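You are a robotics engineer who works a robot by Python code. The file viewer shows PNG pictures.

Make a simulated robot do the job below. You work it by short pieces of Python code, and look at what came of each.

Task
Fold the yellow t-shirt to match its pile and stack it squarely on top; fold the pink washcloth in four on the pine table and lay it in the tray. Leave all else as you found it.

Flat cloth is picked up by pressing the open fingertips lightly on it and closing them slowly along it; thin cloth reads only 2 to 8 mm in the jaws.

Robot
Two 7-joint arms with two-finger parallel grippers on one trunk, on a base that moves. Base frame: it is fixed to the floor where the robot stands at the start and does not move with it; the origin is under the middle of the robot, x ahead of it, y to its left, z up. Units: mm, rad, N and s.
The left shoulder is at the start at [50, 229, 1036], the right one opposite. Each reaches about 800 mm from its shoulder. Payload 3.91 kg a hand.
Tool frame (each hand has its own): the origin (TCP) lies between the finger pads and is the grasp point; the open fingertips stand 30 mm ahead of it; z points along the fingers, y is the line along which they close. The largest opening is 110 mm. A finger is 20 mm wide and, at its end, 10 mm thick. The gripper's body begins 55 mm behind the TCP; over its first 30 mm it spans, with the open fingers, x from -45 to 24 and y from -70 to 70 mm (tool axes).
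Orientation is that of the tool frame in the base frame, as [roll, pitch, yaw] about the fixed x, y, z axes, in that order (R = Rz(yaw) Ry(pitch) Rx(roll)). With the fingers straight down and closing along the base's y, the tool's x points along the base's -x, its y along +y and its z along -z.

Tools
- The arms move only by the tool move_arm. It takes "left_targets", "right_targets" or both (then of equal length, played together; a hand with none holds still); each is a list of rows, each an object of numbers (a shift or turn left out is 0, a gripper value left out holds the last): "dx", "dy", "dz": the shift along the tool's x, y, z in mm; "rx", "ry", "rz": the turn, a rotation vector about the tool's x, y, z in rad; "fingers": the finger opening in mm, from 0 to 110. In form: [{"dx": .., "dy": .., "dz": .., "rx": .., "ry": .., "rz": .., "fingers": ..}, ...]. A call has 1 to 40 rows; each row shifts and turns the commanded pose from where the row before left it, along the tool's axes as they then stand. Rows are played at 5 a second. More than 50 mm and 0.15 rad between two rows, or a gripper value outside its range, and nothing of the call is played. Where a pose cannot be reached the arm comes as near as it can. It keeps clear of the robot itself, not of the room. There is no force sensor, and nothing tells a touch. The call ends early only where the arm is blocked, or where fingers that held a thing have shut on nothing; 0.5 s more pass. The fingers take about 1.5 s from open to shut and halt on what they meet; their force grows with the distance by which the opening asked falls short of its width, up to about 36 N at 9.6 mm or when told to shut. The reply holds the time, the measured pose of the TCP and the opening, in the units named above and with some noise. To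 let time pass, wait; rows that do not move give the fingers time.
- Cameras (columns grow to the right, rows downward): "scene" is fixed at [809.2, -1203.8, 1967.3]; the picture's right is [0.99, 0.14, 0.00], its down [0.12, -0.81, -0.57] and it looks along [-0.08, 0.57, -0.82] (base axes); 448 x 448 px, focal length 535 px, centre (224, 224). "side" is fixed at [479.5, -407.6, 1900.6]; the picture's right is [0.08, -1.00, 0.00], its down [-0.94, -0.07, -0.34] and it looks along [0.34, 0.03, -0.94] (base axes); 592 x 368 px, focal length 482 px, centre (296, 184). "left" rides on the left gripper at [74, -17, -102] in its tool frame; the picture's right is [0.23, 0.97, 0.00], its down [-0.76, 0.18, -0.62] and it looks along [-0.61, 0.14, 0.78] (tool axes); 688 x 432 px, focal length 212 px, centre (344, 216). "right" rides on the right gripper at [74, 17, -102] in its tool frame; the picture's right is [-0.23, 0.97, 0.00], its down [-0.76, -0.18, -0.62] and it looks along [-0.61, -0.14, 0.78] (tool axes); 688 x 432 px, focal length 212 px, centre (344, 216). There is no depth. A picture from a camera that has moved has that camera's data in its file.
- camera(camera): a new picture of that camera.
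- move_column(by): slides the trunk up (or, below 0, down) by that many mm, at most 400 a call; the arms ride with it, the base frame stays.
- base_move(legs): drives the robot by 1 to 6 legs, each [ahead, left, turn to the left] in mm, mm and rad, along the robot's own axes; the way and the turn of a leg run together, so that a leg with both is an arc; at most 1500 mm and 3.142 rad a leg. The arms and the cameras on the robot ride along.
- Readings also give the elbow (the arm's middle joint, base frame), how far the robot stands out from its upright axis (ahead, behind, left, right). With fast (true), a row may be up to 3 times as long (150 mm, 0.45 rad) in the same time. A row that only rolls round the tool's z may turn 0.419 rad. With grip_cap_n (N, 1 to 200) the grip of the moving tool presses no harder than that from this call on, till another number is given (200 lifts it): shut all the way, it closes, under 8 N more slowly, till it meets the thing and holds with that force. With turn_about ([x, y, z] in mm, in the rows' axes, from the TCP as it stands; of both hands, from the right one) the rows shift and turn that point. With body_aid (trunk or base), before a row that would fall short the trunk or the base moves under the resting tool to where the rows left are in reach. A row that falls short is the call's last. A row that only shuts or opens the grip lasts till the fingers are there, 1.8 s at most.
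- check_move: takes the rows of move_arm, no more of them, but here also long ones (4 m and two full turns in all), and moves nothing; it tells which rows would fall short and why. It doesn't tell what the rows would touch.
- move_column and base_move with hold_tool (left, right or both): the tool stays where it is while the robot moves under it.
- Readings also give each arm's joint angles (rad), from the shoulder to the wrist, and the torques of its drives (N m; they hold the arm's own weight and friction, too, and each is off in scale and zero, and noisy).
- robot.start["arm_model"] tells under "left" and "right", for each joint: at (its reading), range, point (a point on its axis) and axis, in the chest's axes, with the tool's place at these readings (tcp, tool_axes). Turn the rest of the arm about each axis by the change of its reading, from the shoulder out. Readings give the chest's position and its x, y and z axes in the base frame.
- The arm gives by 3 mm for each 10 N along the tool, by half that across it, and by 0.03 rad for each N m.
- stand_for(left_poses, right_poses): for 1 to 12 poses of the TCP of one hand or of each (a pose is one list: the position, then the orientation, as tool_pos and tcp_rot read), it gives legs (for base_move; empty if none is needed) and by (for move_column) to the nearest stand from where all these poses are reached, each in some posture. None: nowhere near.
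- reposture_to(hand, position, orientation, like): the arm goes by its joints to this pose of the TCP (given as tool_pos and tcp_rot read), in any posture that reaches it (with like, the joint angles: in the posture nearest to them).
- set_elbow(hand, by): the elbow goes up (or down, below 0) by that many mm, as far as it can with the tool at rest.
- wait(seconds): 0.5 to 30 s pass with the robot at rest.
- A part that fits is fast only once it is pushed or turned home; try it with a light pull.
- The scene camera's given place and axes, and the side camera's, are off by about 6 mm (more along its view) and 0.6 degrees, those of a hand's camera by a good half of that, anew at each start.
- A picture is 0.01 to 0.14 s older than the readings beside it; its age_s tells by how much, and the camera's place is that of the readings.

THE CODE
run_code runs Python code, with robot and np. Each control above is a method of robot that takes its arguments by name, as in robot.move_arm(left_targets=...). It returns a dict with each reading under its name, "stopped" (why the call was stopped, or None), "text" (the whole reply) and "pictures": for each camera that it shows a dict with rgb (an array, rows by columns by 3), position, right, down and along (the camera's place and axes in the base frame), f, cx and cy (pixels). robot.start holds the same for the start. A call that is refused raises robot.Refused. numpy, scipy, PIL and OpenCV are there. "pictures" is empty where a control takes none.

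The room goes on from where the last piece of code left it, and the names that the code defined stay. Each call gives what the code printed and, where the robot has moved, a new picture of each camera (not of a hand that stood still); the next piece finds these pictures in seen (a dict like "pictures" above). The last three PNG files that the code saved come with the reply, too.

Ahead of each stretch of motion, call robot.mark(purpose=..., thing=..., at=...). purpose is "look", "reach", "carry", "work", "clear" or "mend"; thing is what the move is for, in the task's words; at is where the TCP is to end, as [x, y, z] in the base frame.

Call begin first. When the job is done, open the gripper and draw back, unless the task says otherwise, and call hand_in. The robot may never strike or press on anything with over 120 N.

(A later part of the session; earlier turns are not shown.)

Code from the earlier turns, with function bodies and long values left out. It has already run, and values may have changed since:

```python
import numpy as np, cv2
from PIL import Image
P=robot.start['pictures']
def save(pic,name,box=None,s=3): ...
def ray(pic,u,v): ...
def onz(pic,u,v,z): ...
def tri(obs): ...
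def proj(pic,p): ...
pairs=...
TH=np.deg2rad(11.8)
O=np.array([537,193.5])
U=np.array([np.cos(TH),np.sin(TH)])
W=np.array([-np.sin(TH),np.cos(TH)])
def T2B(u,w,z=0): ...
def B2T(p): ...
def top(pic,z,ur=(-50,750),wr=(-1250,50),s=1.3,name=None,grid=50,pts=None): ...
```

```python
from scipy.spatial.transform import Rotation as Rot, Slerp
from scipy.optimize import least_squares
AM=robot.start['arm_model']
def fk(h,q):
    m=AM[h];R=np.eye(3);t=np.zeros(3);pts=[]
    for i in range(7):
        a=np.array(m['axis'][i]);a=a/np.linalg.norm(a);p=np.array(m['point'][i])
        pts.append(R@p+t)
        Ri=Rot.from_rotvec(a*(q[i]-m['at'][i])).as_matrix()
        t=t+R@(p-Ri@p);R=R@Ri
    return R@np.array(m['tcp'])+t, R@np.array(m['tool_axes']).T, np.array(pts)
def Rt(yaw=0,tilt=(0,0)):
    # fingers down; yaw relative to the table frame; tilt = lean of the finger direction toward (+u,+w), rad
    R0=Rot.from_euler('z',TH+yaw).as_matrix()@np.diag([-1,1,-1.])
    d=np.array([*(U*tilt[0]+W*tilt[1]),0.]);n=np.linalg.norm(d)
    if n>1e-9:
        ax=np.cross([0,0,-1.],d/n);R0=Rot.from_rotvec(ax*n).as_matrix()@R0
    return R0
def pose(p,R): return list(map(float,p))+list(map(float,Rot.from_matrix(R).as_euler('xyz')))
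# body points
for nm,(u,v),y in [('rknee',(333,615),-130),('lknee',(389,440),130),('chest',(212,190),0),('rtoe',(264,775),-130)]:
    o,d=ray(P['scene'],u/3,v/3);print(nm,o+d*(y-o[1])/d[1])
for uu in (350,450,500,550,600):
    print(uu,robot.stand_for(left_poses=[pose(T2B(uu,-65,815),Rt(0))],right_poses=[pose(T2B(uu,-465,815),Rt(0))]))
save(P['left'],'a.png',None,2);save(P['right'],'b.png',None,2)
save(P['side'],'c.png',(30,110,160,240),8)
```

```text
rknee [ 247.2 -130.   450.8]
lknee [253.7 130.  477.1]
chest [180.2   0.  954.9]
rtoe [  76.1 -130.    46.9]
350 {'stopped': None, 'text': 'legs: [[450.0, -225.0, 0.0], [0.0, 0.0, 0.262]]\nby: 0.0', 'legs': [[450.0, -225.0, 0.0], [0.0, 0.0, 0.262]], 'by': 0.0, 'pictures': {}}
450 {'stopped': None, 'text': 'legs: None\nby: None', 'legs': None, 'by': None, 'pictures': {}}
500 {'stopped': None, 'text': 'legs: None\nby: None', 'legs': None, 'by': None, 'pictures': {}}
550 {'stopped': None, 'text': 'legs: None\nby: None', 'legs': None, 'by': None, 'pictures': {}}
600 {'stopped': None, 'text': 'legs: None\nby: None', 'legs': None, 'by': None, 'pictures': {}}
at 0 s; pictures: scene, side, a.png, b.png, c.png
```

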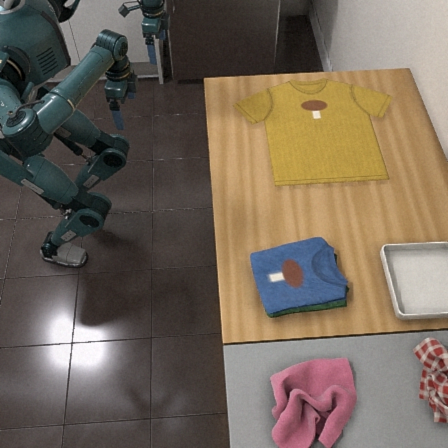

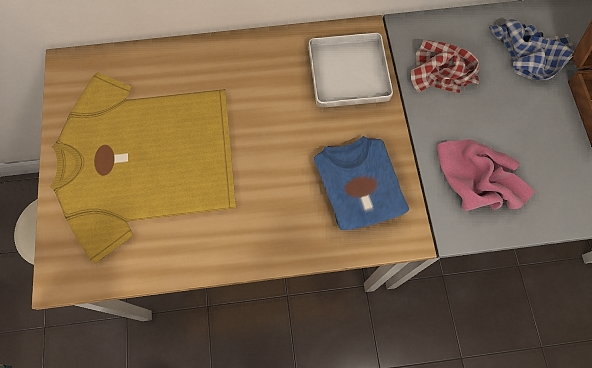

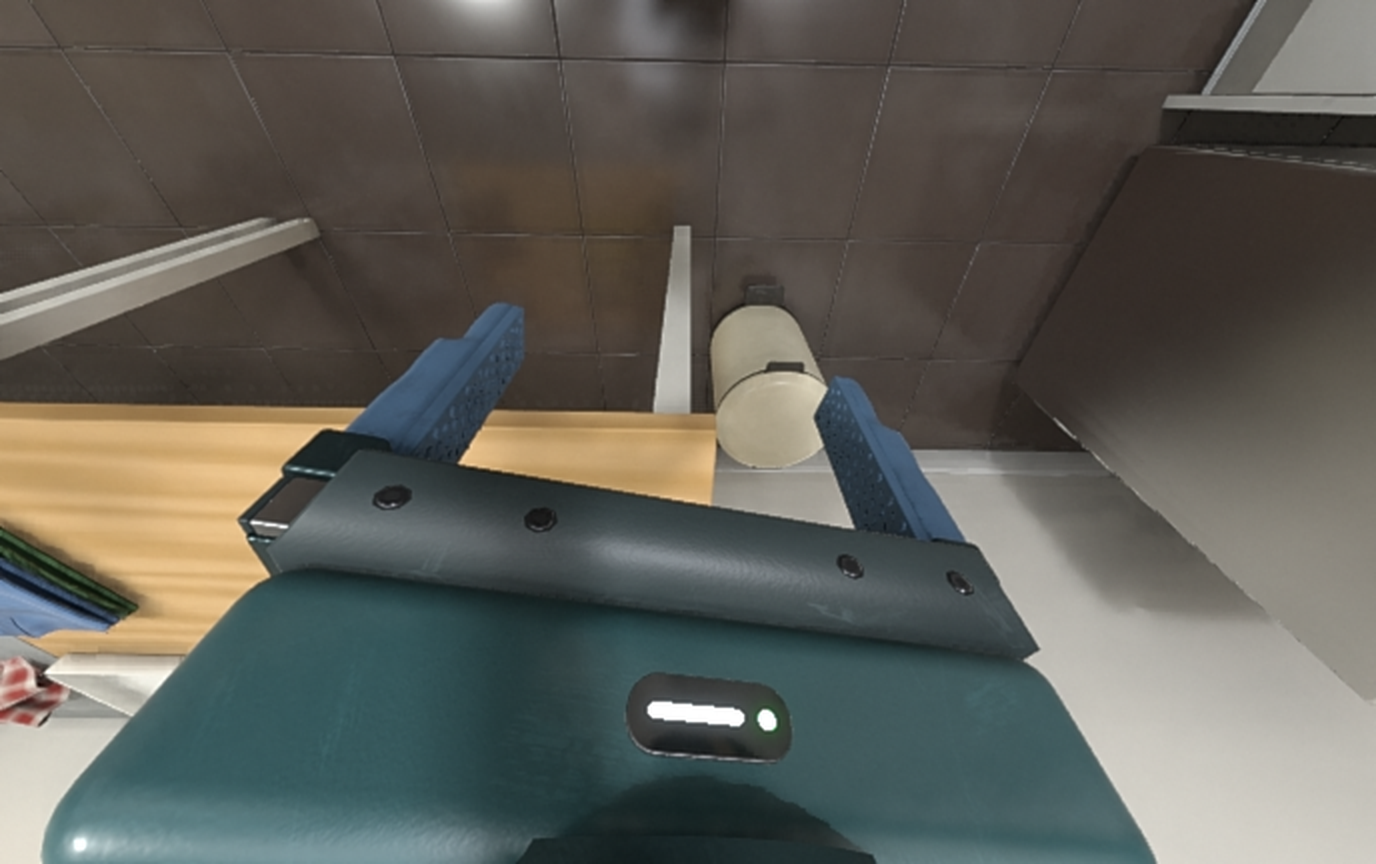

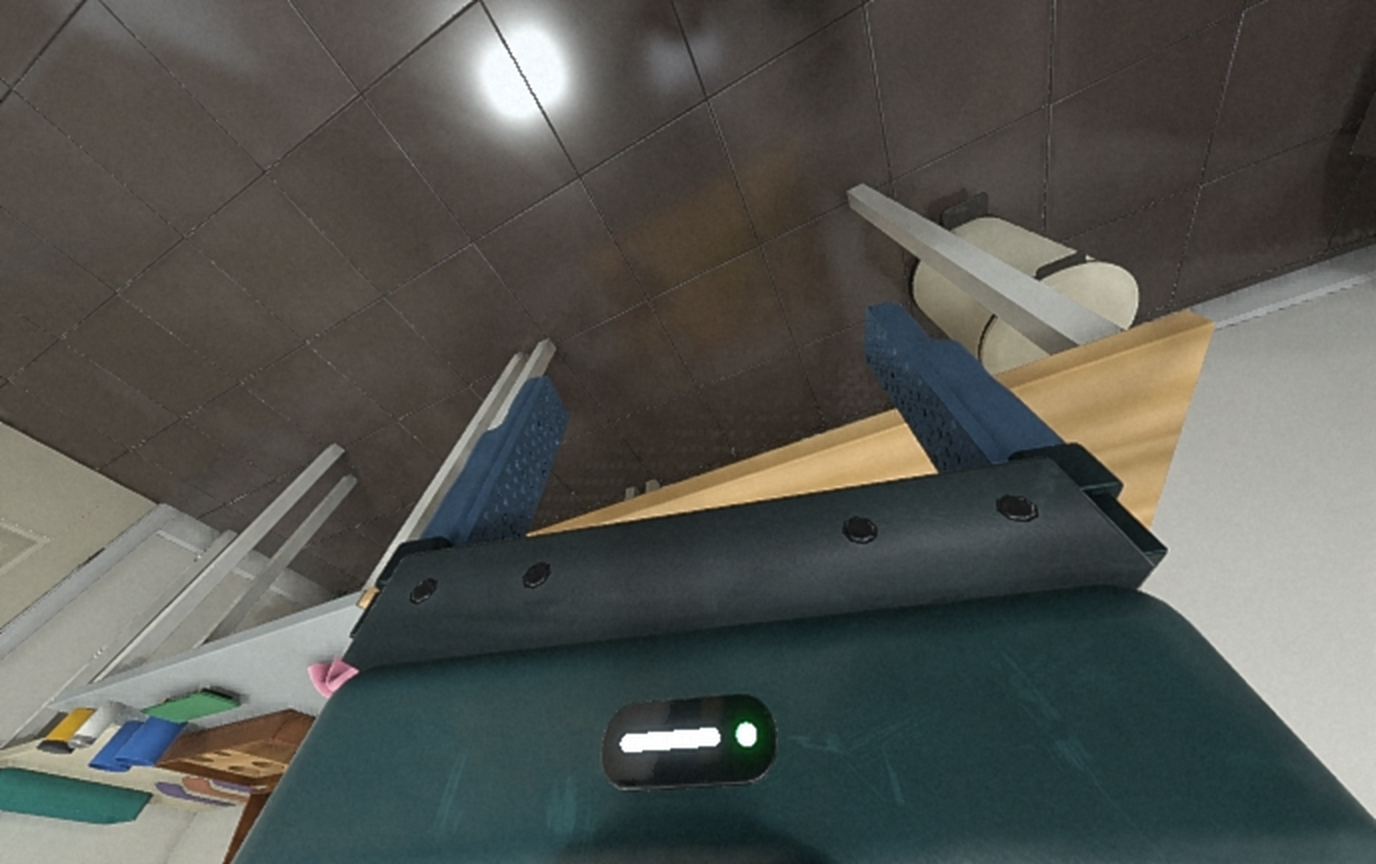

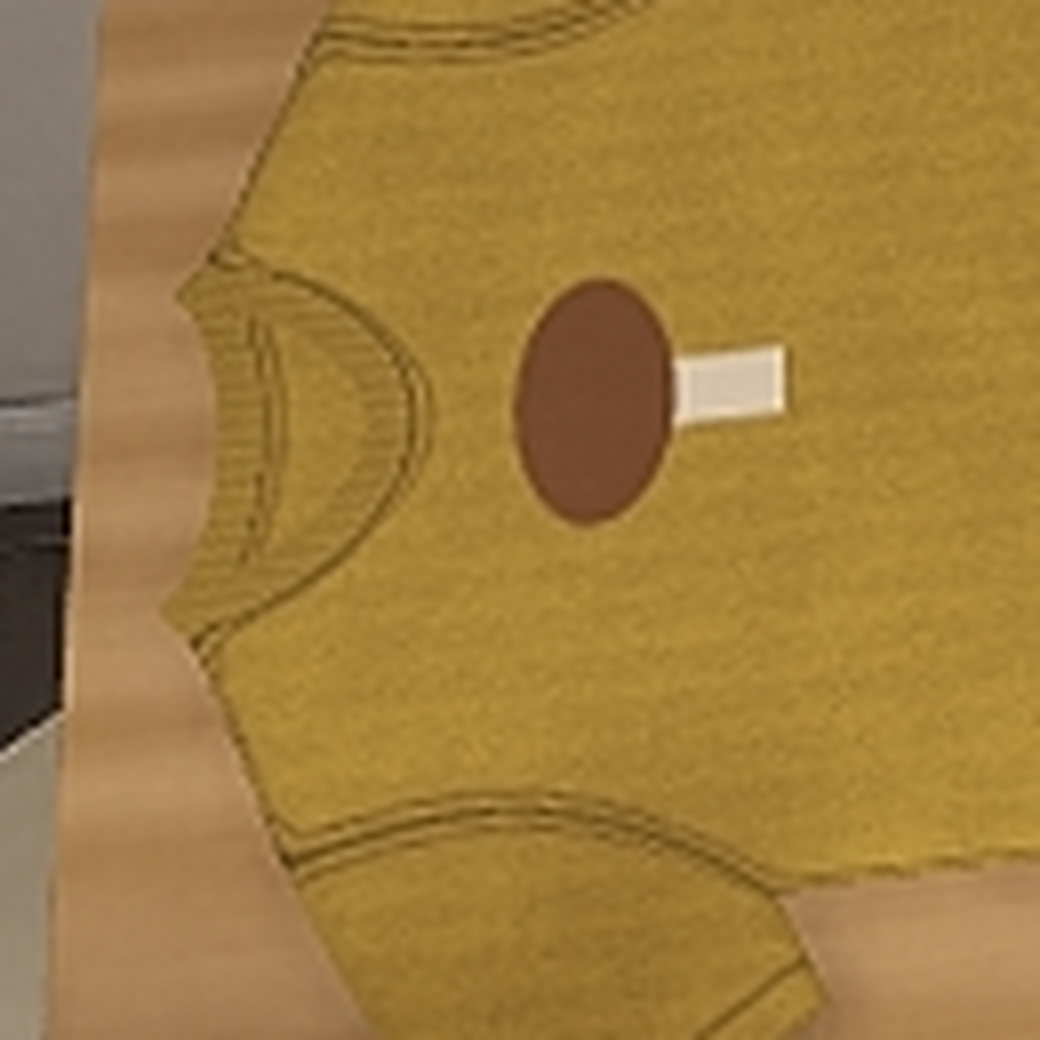

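```python
for nm,pic,(u,v) in [('leftleg a',P['side'],(455/3,935/3)),('leftleg b',P['side'],(455/3,963/3)),('leftleg L a',P['left'],(675/2,228/2)),('leftleg L b',P['left'],(691/2,228/2)),('rightleg',P['side'],(1097/3,875/3)),('rightleg2',P['side'],(1120/3,873/3))]:
    print(nm,B2T(onz(pic,u,v,0)))
def chest(stand):
    u,w,hd,z=stand
    return T2B(u,w,z),Rot.from_euler('z',TH+hd).as_matrix()
def ik(h,p,R,stand,q0):
    c,Rc=chest(stand);pl=Rc.T@(p-c);Rl=Rc.T@R
    rg=np.array(AM[h]['range'])
    def f(q):
        pp,RR,_=fk(h,q)
        return np.r_[(pp-pl),300*Rot.from_matrix(RR@Rl.T).as_rotvec(),3*(q-q0)]
    s=least_squares(f,np.clip(q0,rg[:,0]+.06,rg[:,1]-.06),bounds=(rg[:,0]+.05,rg[:,1]-.05))
    return s.x,np.linalg.norm(s.fun[:6])
def trial(h,wps,stand,q0=None,n=5):
    q=np.array(AM[h]['at']) if q0 is None else q0
    c,Rc=chest(stand);p0,R0,_=fk(h,q);p0=c+Rc@p0;R0=Rc@R0
    for (t,R) in wps:
        p=T2B(*t);sl=Slerp([0,1],Rot.from_matrix([R0,R]))
        for a in np.linspace(0,1,n+1)[1:]:
            q,e=ik(h,p0+(p-p0)*a,sl(a).as_matrix(),stand,q)
        p0,R0=p,R
        el=B2T(c+Rc@fk(h,q)[2][3])
        print(h,t,'err %.1f'%e,np.array2string(q,precision=2),el)
    return q
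H=np.pi/2
for z in (1036,1130):
    print(z)
    st=(-215,-280,0,z)
    trial('left',[((254,-65,817),Rt(H)),((254,-65,1000),Rt(H)),((130,-65,1180),Rt(H)),((370,-65,825),Rt(H)),((45,-150,817),Rt(H)),((200,-150,960),Rt(H)),((350,-150,830),Rt(H))],st)
    trial('right',[((254,-460,817),Rt(-H)),((254,-460,1000),Rt(-H)),((130,-460,1180),Rt(-H)),((370,-460,825),Rt(-H)),((130,-460,817),Rt(-H))],st)
save(P['left'],'a.png',(0,240,130,370),8)
```

```text
leftleg a [ 55.3 -49.9   0. ]
leftleg b [ 20.7 -49.    0. ]
leftleg L a [ 18.9 -54.2   0. ]
leftleg L b [ 18.1 -17.5   0. ]
rightleg [  26.2 -875.3    0. ]
rightleg2 [  25.  -905.2    0. ]
1036
left (254, -65, 817) err 0.0 [ 1.57  0.82 -1.66  1.76 -1.59  1.48 -0.64] [  60.   163.2 1034.5]
left (254, -65, 1000) err 0.0 [ 1.88  0.77 -1.51  1.63 -1.33  1.83 -0.67] [  60.3  150.2 1108.5]
left (130, -65, 1180) err 0.0 [ 2.64  0.75 -1.88  1.64 -0.76  1.96 -0.64] [ -43.5  145.7 1243.5]
left (370, -65, 825) err 0.0 [ 1.81  0.47 -2.11  1.14 -1.19  1.28 -1.01] [ 114.2   73.  1092.5]
left (45, -150, 817) err 5.9 [ 2.04  0.61 -2.16  2.46 -1.54  1.09  0.16] [  75.3  112.8 1145.2]
left (200, -150, 960) err 0.0 [ 2.18  0.61 -1.95  1.87 -1.1   1.44 -0.44] [  56.1  112.3 1180.8]
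left (350, -150, 830) err 0.0 [ 1.8   0.35 -2.03  1.21 -1.23  1.3  -0.81] [ 127.    37.8 1093.9]
right (254, -460, 817) err 0.0 [ 1.72  0.71 -1.86  1.75 -1.49  1.36 -0.56] [  79.9 -697.5 1067.6]
right (254, -460, 1000) err 0.0 [ 2.01  0.68 -1.7   1.62 -1.22  1.71 -0.63] [  64.9 -688.8 1142.4]
right (130, -460, 1180) err 0.0 [ 2.54  0.68 -1.75  1.63 -0.77  1.96 -0.53] [ -19.3 -688.3 1243.6]
right (370, -460, 825) err 0.0 [ 1.76  0.41 -2.02  1.12 -1.25  1.32 -0.94] [ 122.6 -616.9 1082.6]
right (130, -460, 817) err 0.0 [ 1.98  0.83 -2.14  2.25 -1.51  1.2  -0.25] [  42.2 -726.9 1114. ]
1130
left (254, -65, 817) err 0.0 [ 1.39  0.79 -1.71  1.68 -1.73  1.32 -0.65] [  63.5  154.5 1084.5]
left (254, -65, 1000) err 0.0 [ 1.69  0.82 -1.55  1.74 -1.47  1.67 -0.64] [  59.3  162.1 1158.5]
left (130, -65, 1180) err 0.0 [ 2.16  0.9  -1.45  1.93 -0.99  1.96 -0.41] [   6.6  180.1 1246.8]
left (370, -65, 825) err 0.0 [ 1.45  0.48 -1.76  1.05 -1.54  1.31 -0.99] [ 116.    76.1 1092.8]
left (45, -150, 817) err 0.0 [ 1.37  0.73 -1.9   2.38 -2.02  1.37  0.15] [  72.1  141.9 1074.5]
left (200, -150, 960) err 0.0 [ 1.67  0.68 -1.62  1.94 -1.5   1.56 -0.32] [  87.2  128.8 1153. ]
left (350, -150, 830) err 0.0 [ 1.43  0.37 -1.7   1.14 -1.61  1.35 -0.79] [ 128.1   42.  1086.3]
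right (254, -460, 817) err 0.0 [ 1.52  0.68 -1.9   1.67 -1.65  1.22 -0.56] [  88.2 -688.  1111.6]
right (254, -460, 1000) err 0.0 [ 1.84  0.72 -1.73  1.73 -1.37  1.55 -0.58] [  72.5 -699.7 1191.2]
right (130, -460, 1180) err 0.0 [ 2.21  0.81 -1.52  1.92 -0.96  1.88 -0.35] [  17.5 -719.3 1267.6]
right (370, -460, 825) err 0.0 [ 1.48  0.41 -1.83  1.04 -1.49  1.28 -0.94] [ 125.9 -613.7 1099.7]
right (130, -460, 817) err 0.0 [ 1.52  0.85 -1.97  2.16 -1.85  1.23 -0.21] [  51.9 -730.7 1111.9]
at 0 s; pictures: a.png
```

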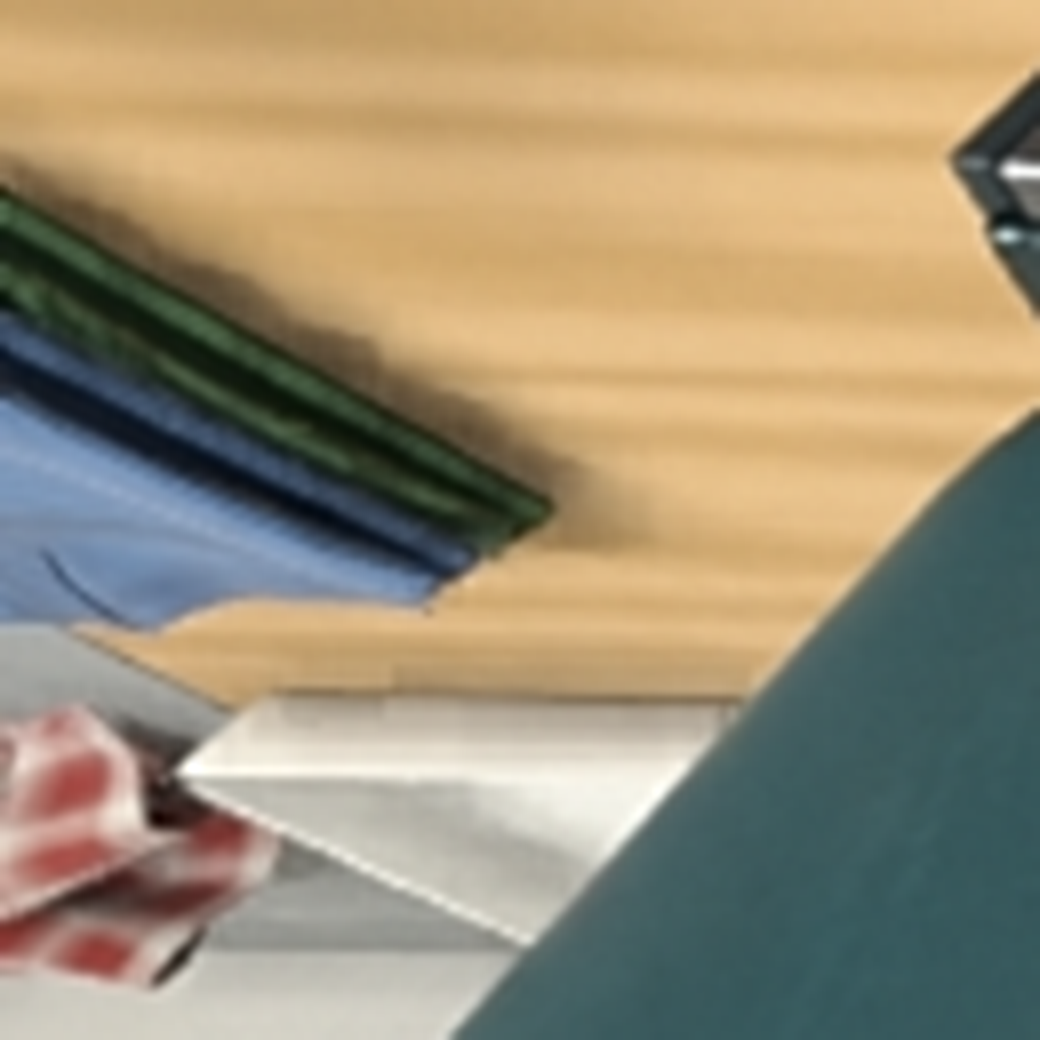

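```python
LAST=robot.start
def rd(r,pr=True):
    global LAST
    LAST=r
    if pr:
        if r.get('stopped'): print('STOPPED',r['stopped'])
        for h in ('left','right'):
            if h+'_tool_pos' in r:
                print(h,'T',B2T(r[h+'_tool_pos']),'w',r[h+'_width'],'q',np.array2string(np.array(r[h+'_joint angles']),precision=2),'tau',np.array2string(np.array(r[h+'_joint torques']),precision=1))
        b=r['robot x, y, heading'];print('base',B2T([b[0],b[1],r['chest position'][2]]),'hd %.3f'%(b[2]-TH),'clock',r['clock'])
    return r
def drive(u,w,hd,**kw):
    x,y,_=LAST['robot x, y, heading']
    ax=np.array(LAST['chest axes']);th=np.arctan2(ax[0][1],ax[0][0])
    d=T2B(u,w)[:2]-[x,y];dt=TH+hd-th
    a=th+dt/2;k=np.sinc(dt/2/np.pi)
    leg=[float((d[0]*np.cos(a)+d[1]*np.sin(a))/k),float((-d[0]*np.sin(a)+d[1]*np.cos(a))/k),float(dt)]
    print('leg',leg)
    return robot.base_move(legs=[leg],**kw)
robot.mark(purpose='reach',thing='yellow t-shirt',at=list(map(float,T2B(254,-65,817))))
r=rd(robot.move_column(by=95))
r=rd(drive(-222,-280,0));print(r['text'])
```

```text
left T [-150.4  -29.1 1043.7] w 110.0 q [ 1.78  0.7  -1.48  1.96 -1.34  1.72 -1.85] tau [13.1 -0.2  6.3 -0.8  0.1  0.1 -0. ]
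right T [-229.6 -330.4 1069.8] w 110.0 q [ 1.98  0.84 -1.61  2.02 -1.21  1.69 -1.93] tau [10.  -0.3  4.9 -3.2 -0.   0.3 -0.2]
base [-567.7  -81.6 1130.9] hd -0.206 clock 1.7
leg [364.89457278587184, -162.06642347999528, 0.2059488517353309]
left T [ 176.4 -144.3 1044.3] w 110.0 q [ 1.78  0.7  -1.48  1.96 -1.33  1.72 -1.85] tau [12.7  0.3  5.8 -0.4 -0.  -0.   0. ]
right T [ 161.  -455.1 1070.4] w 110.0 q [ 1.98  0.84 -1.61  2.02 -1.21  1.69 -1.93] tau [ 9.5  0.4  4.8 -3.  -0.1  0.2 -0.1]
base [-222.2 -281.  1130.7] hd 0.001 clock 4.5
clock: 4.5
left_tool_pos: [739.2, 88.3, 1044.3]
left_tcp_rot: [3.138, 0.005, -2.934]
left_width: 110.0
left_joint angles: [1.784, 0.698, -1.477, 1.963, -1.335, 1.721, -1.852]
left_joint torques: [12.69, 0.31, 5.84, -0.43, -0.03, -0.01, 0.02]
left_elbow: [582.0, 339.9, 1185.2]
right_tool_pos: [787.7, -219.1, 1070.4]
right_tcp_rot: [-3.14, 0.002, -2.943]
right_width: 110.0
right_joint angles: [1.979, 0.84, -1.611, 2.023, -1.211, 1.689, -1.934]
right_joint torques: [9.49, 0.42, 4.79, -3.04, -0.09, 0.21, -0.15]
right_elbow: [720.0, -508.9, 1217.9]
trunk travel left (down, up): [-351.0, 152.0]
robot x, y, heading: [377.0, -127.0, 0.207]
stands out: [440.0, 300.0, 470.0, 510.0]
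chest position: [379.6, -124.8, 1130.7]
chest axes: [[0.9785, 0.2064, -0.0003], [-0.2064, 0.9785, 0.0003], [0.0003, -0.0002, 1.0]]
at 4 s; pictures: scene, right, left, side
```

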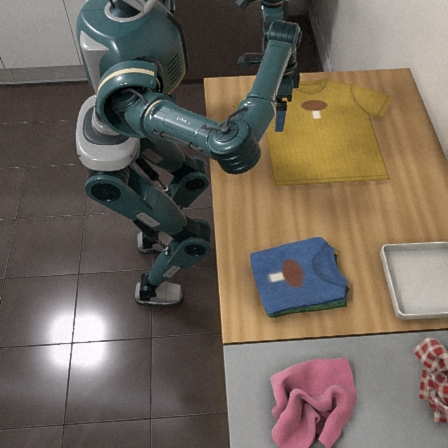

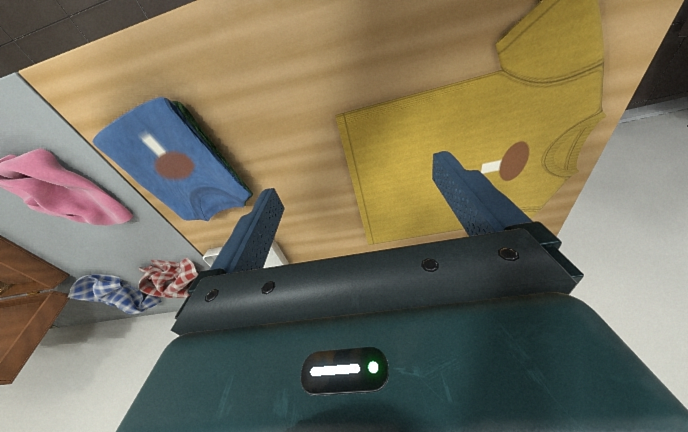

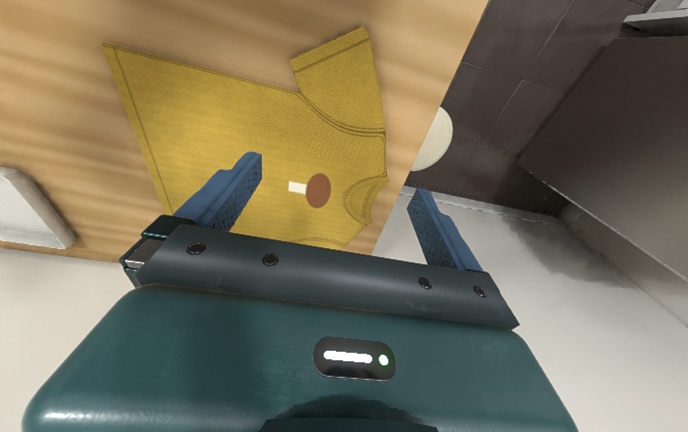

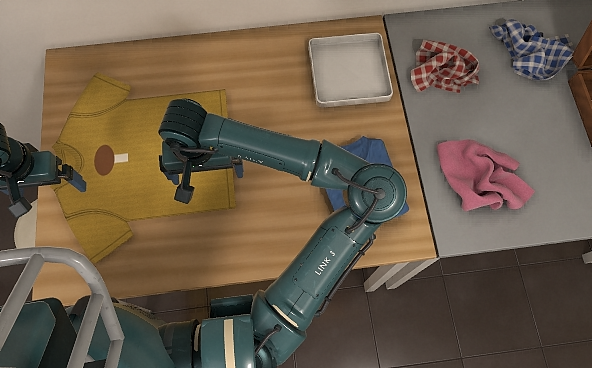

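```python
S1=dict(seen)
a=top(S1['left'],787,ur=(-20,600),wr=(-600,50),s=1.5)
b=top(S1['right'],787,ur=(-20,600),wr=(-600,50),s=1.5)
Image.fromarray(np.hstack([a,b])).save('a.png')
save(S1['left'],'b.png',(80,0,440,260),4)
save(S1['right'],'c.png',(300,0,660,260),4)
```

```text
at 4 s; pictures: a.png, b.png, c.png
```

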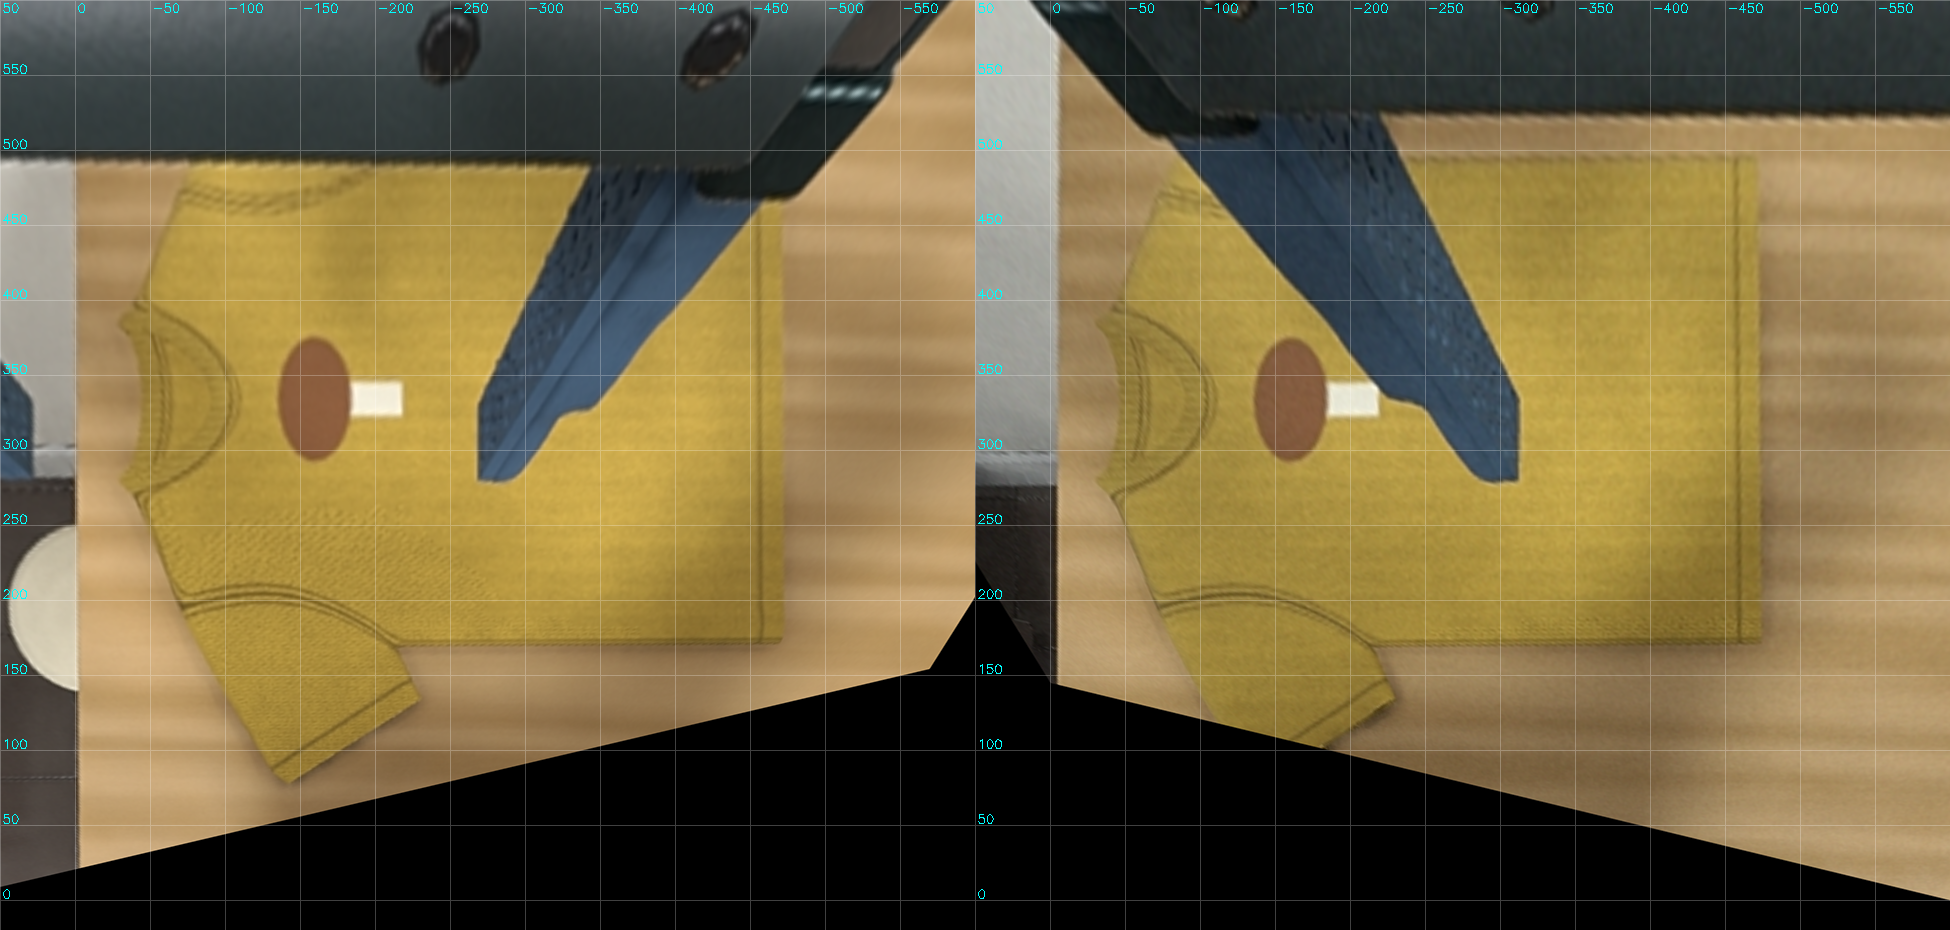

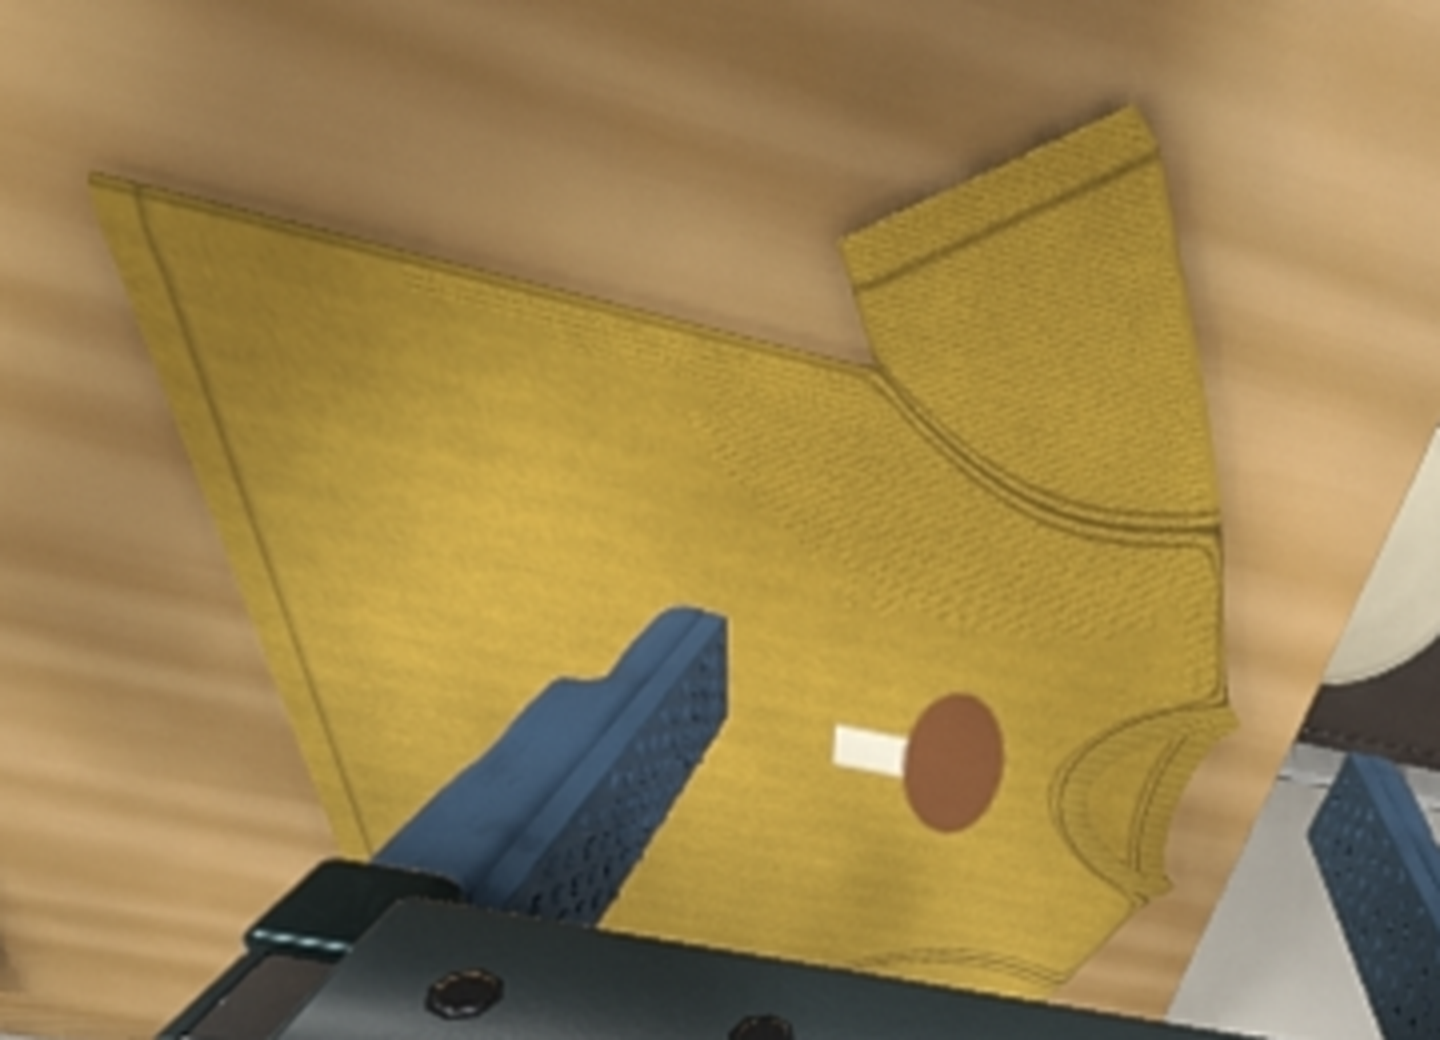

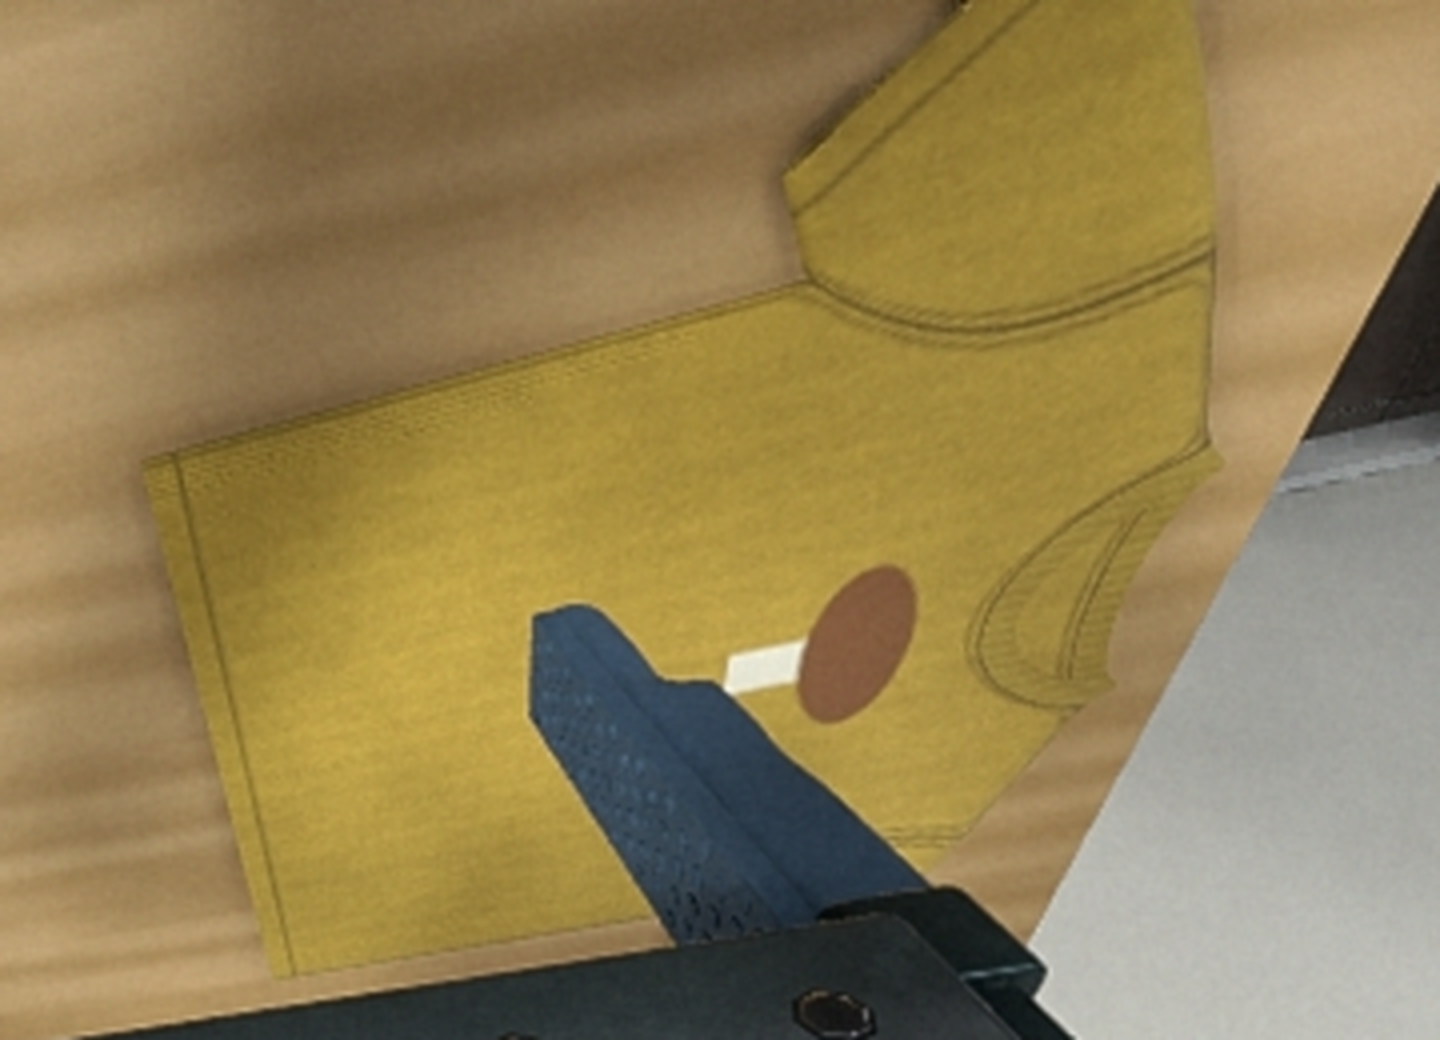

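```python
L=lambda x,y:(S1['left'],80+x/4,y/4)
Rr=lambda x,y:(S1['right'],300+x/4,y/4)
feat={'hem near':[L(88,173),Rr(141,462)],'sleeve near low':[L(839,241),Rr(782,177)],'mush':[L(953,762),Rr(857,644)],'neck near':[L(1241,724),Rr(1225,464)],'neck far':[L(1173,887),Rr(1117,686)],
'stemc':[L(835,725),Rr(730,656)],'armpit':[L(877,368),Rr(806,278)]}
PT={}
for k,o in feat.items():
    p,e=tri(o);PT[k]=p;print(k,B2T(p),e)
PT['sleeve near tip']=onz(*L(1134,103),786);PT['hem far']=onz(*Rr(274,978),786)
print(B2T(PT['sleeve near tip']),B2T(PT['hem far']))
save(S1['right'],'a.png',(0,40,300,320),4)
a=top(S1['right'],815,ur=(30,380),wr=(-950,-600),s=2.5)
b=top(P['side'],815,ur=(30,380),wr=(-950,-600),s=2.5)
Image.fromarray(np.hstack([a,b])).save('b.png')
```

```text
hem near [ 172.9 -474.2  782.4] [0.1, 0.1]
sleeve near low [ 134.4 -230.   786.8] [0.2, 0.2]
mush [ 331.1 -160.1  786.9] [0.2, 0.2]
neck near [280.1 -28.3 785.1] [0.3, 0.3]
neck far [385.6 -28.2 785.6] [0.4, 0.4]
stemc [ 323.4 -218.4  786.8] [0.1, 0.1]
armpit [ 169.3 -213.9  784.3] [0.4, 0.4]
[  77.5 -142.   786. ] [ 494.7 -470.6  786. ]
at 4 s; pictures: a.png, b.png
```

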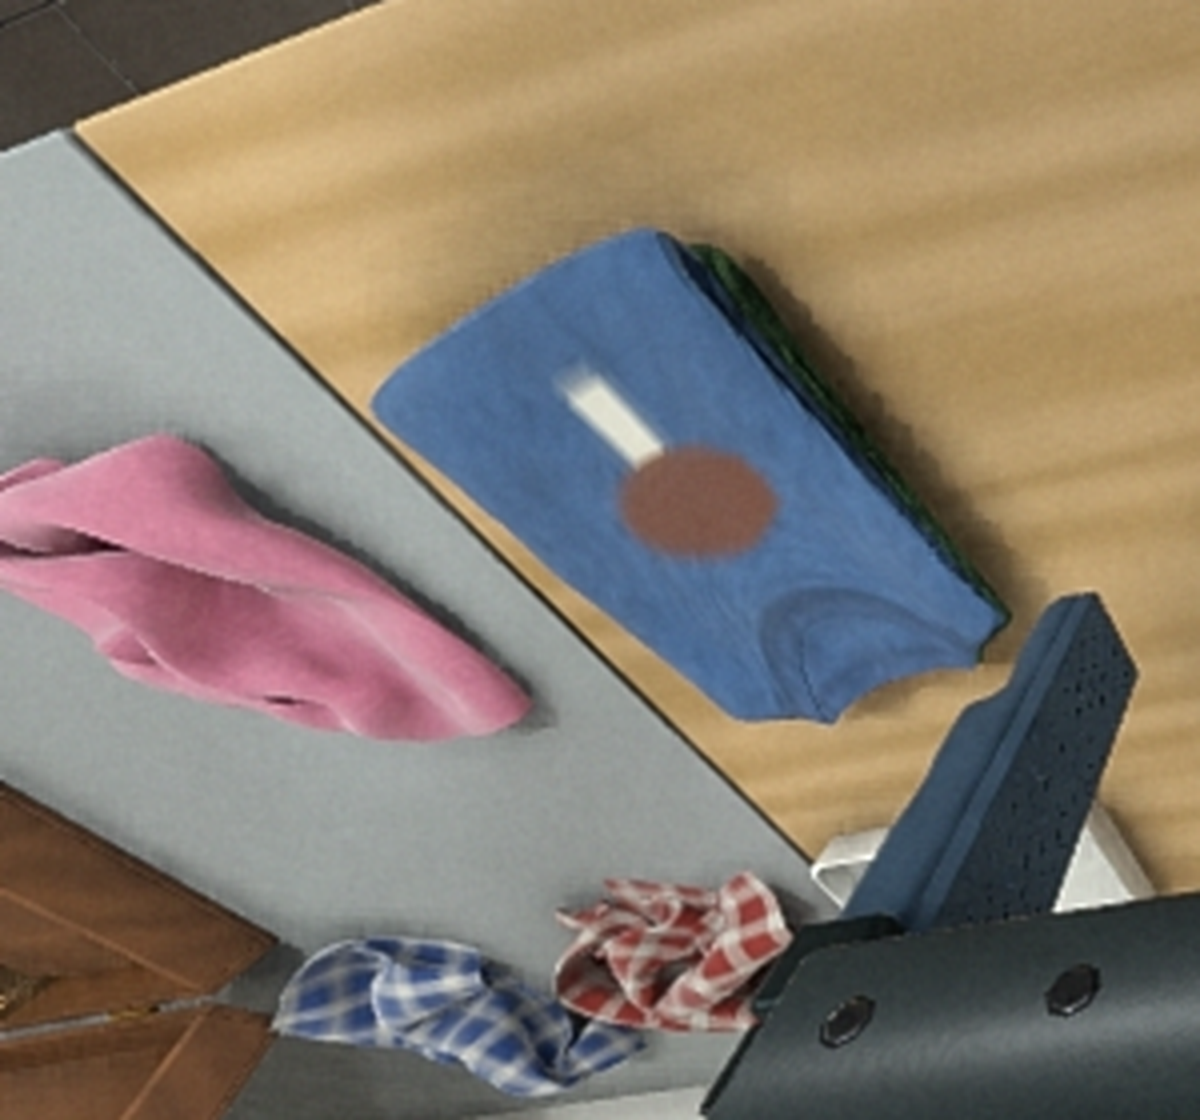

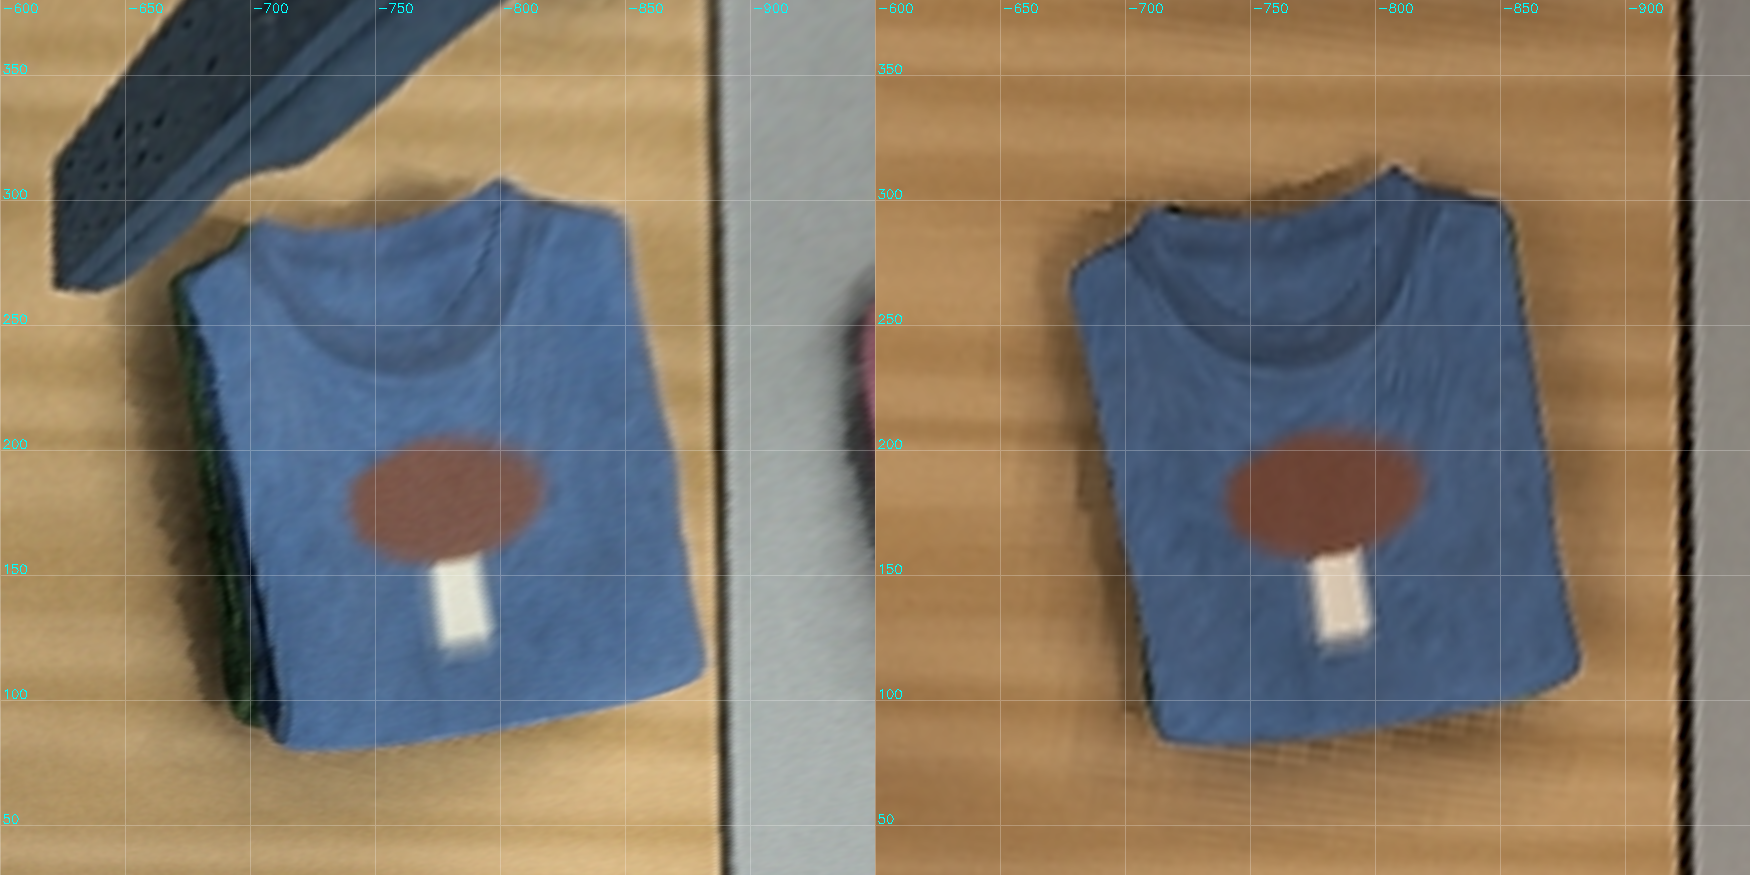

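```python
def calib(pic,obs,sp=6,sr=np.deg2rad(0.6)):
    def mk(x):
        R=Rot.from_rotvec(x[3:]).as_matrix()
        d=dict(pic);d['position']=pic['position']+x[:3]
        for k in('right','down','along'): d[k]=R@pic[k]
        return d
    def f(x):
        d=mk(x);return np.r_[np.concatenate([(proj(d,p)-uv)/0.6 for p,uv in obs]),x[:3]/sp,x[3:]/sr]
    s=least_squares(f,np.zeros(6));print(s.x[:3],np.rad2deg(s.x[3:]),np.abs(s.fun[:-6]).max()*0.6)
    d=mk(s.x);return {k:d[k] for k in('position','right','down','along')}
K={k:PT[k].copy() for k in('hem near','hem far','sleeve near tip','sleeve near low','mush','neck near')}
for k in K:K[k][2]=785.5
K['pile mush']=onz(S1['right'],698/4,40+502/4,816)
K['table near-right']=onz(S1['right'],75/4,40+127/4,784)
CAL={}
for i,c in enumerate(('side','scene')):
    CAL[c]=calib(P[c],[(K[k],np.array(pairs[k][i])/3) for k in K])
def cam(c,pic=None):
    d=dict(pic if pic is not None else robot.camera(camera=c)['pictures'][c])
    if c in CAL:d.update(CAL[c])
    return d
for k,(a,b) in pairs.items():
    p,e=tri([(cam('side',P['side']),a[0]/3,a[1]/3),(cam('scene',P['scene']),b[0]/3,b[1]/3)]);print(k,B2T(p),e)

from scipy.interpolate import PchipInterpolator
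CMD={};FING={'left':110.,'right':110.}
def sync(hs=('left','right')):
    for h in hs: CMD[h]=(np.array(LAST[h+'_tool_pos'],float),Rot.from_euler('xyz',LAST[h+'_tcp_rot']).as_matrix())
sync()
def plan(wps,step=35,rstep=0.13):
    """wps: {hand:[(table pos,R,fingers),...]} of equal length; smooth, played together"""
    hs=list(wps);n=len(wps[hs[0]]);D={}
    for h in hs:
        ps=[CMD[h][0]];Rs=[CMD[h][1]];fs=[FING[h]]
        for w in wps[h]:
            ps.append(T2B(*w[0]) if w[0] is not None else ps[-1]);Rs.append(w[1] if w[1] is not None else Rs[-1]);fs.append(w[2] if len(w)>2 and w[2] is not None else fs[-1])
        D[h]=(np.array(ps),Rot.from_matrix(Rs),np.array(fs,float))
    st=np.broadcast_to(step,(n,));seg=[]
    for i in range(n):
        seg.append(max(0.5,max(max(np.linalg.norm(D[h][0][i+1]-D[h][0][i])/st[i],(D[h][1][i].inv()*D[h][1][i+1]).magnitude()/rstep) for h in hs)))
    t=np.r_[0,np.cumsum(seg)];N=int(np.ceil(t[-1]))
    while True:
        ts=np.linspace(0,t[-1],N+1)[1:];out={};end={};ok=True
        for h in hs:
            ps,Rs,fs=D[h]
            pt=np.array([B2T(p) for p in ps])
            pp=np.array([T2B(*x) for x in PchipInterpolator(t,pt)(ts)]);RR=Slerp(t,Rs)(np.minimum(ts,t[-1])).as_matrix();ff=np.interp(ts,t,fs)
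            p0,R0=CMD[h];rows=[];fl=FING[h]
            for j,(p,R,f) in enumerate(zip(pp,RR,ff)):
                d=R0.T@(p-p0);rv=Rot.from_matrix(R0.T@R).as_rotvec()
                if np.linalg.norm(d)>49.5 or np.linalg.norm(rv)>0.148: ok=False
                row=dict(dx=float(d[0]),dy=float(d[1]),dz=float(d[2]),rx=float(rv[0]),ry=float(rv[1]),rz=float(rv[2]))
                k=min(np.searchsorted(t,ts[j]-1e-9),n)
                if abs(fs[k]-fl)>1e-6: row['fingers']=float(fs[k]);fl=fs[k]
                rows.append(row);p0,R0=p,R
            out[h]=rows;end[h]=(p0,R0,fl)
        if ok:return out,end
        N+=1
def go(wps,step=35,rstep=0.13,check=True,dry=False,**kw):
    out,end=plan(wps,step,rstep);args={h+'_targets':out[h] for h in out}
    N=len(next(iter(out.values())));print('rows',N)
    if check or dry:
        c=robot.check_move(**{k:v[:40] for k,v in args.items()})
        if dry: print(c['text']);return c
        if not okc(c): print('CHECK:',c['text']);raise RuntimeError('check')
    for i in range(0,N,40):
        r=robot.move_arm(**{k:v[i:i+40] for k,v in args.items()},**kw)
        if r['stopped']:break
    for h in end: CMD[h]=end[h][:2];FING[h]=end[h][2]
    rd(r)
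    for h in end: print(h,'meas-cmd',B2T(r[h+'_tool_pos'])-B2T(CMD[h][0]),'rot %.3f'%(Rot.from_euler('xyz',r[h+'_tcp_rot'])*Rot.from_matrix(CMD[h][1]).inv()).magnitude())
    return r
def mark(p,th,t): robot.mark(purpose=p,thing=th,at=list(map(float,T2B(*t))))
w1={'left':[((246,-68,850),Rt(H),40)],'right':[((246,-456,850),Rt(-H),40)]}
c=go(w1,dry=True);print({k:v for k,v in c.items() if k!='text'})
```

```text
[ 8.9  0.2 -7.9] [0.  0.5 0.5] 1.222952671208418
[ -1.6  13.  -12.9] [-0.1  0.5 -0. ] 1.2451129716150149
table near-left [ -7.6  -1.9 781.8] [0.0, 0.0]
table far-left [680.2   3.4 779.2] [0.7, 0.7]
table near-right [  -0.5 -927.3  780.1] [0.1, 0.1]
hem near [ 172.  -472.9  785.1] [2.0, 2.0]
hem far [ 497.8 -471.8  784.9] [0.6, 0.6]
sleeve near tip [  77.3 -143.5  787.3] [1.1, 1.1]
sleeve near low [ 133.3 -230.7  788.5] [0.0, 0.0]
sleeve far tip [ 585.6 -140.1  789.8] [0.1, 0.1]
sleeve far low [ 533.9 -227.5  788.7] [0.5, 0.5]
mush stem [ 334. -200.  785.] [0.5, 0.5]
mush [ 333.  -159.5  786.3] [0.4, 0.4]
pile mush [ 178.4 -774.2  817.7] [0.5, 0.5]
pile stem [ 137.3 -780.5  814.1] [0.6, 0.6]
pile c1 [  83.1 -711.3  811.3] [1.0, 1.0]
pile c2 [ 109.1 -874.5  813.7] [0.3, 0.3]
pink c [ 277.  -986.   791.4] [0.9, 0.9]
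tray [ 419.8 -704.4  805.7] [1.1, 1.1]
tray2 [ 417.9 -894.5  803.8] [0.6, 0.6]
neck near [277.5 -29.9 785.1] [1.5, 1.5]
neck far [396.1 -21.6 773.2] [1.4, 1.4]
rows 13
every row is in reach
{'stopped': None, 'every row is in reach': '', 'pictures': {}}
at 4 s; pictures: scene, side
```

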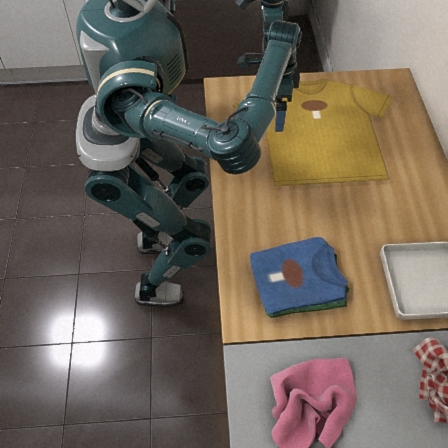

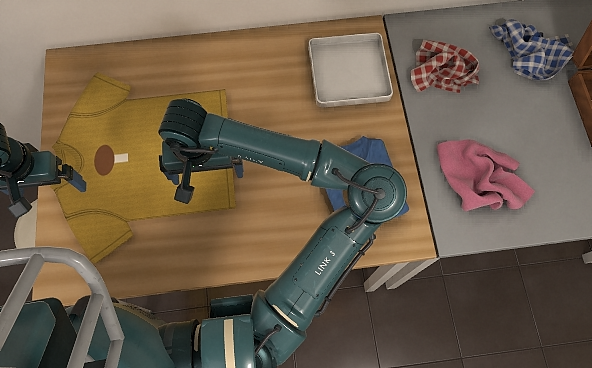

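```python
def okc(c): return 'every row is in reach' in c['text']
mark('reach','yellow t-shirt',(246,-70,813))
r=go({'left':[((246,-70,840),Rt(H),40)],'right':[((246,-455,840),Rt(-H),40)]})
```

```text
rows 13
left T [246.  -70.5 840.1] w 39.8 q [ 1.43  0.79 -1.7   1.72 -1.71  1.36 -0.62] tau [13.2  1.2  6.3  1.4 -0.1 -0.   0. ]
right T [ 245.9 -455.4  840.3] w 40.0 q [ 1.59  0.68 -1.92  1.72 -1.61  1.24 -0.53] tau [12.4  1.5  5.1 -0.6 -0.2  0.2 -0.2]
base [-221.8 -281.2 1130.2] hd 0.001 clock 7.5
left meas-cmd [-0.  -0.5  0.1] rot 0.005
right meas-cmd [-0.1 -0.4  0.3] rot 0.007
at 7 s; pictures: scene, right, left, side
```

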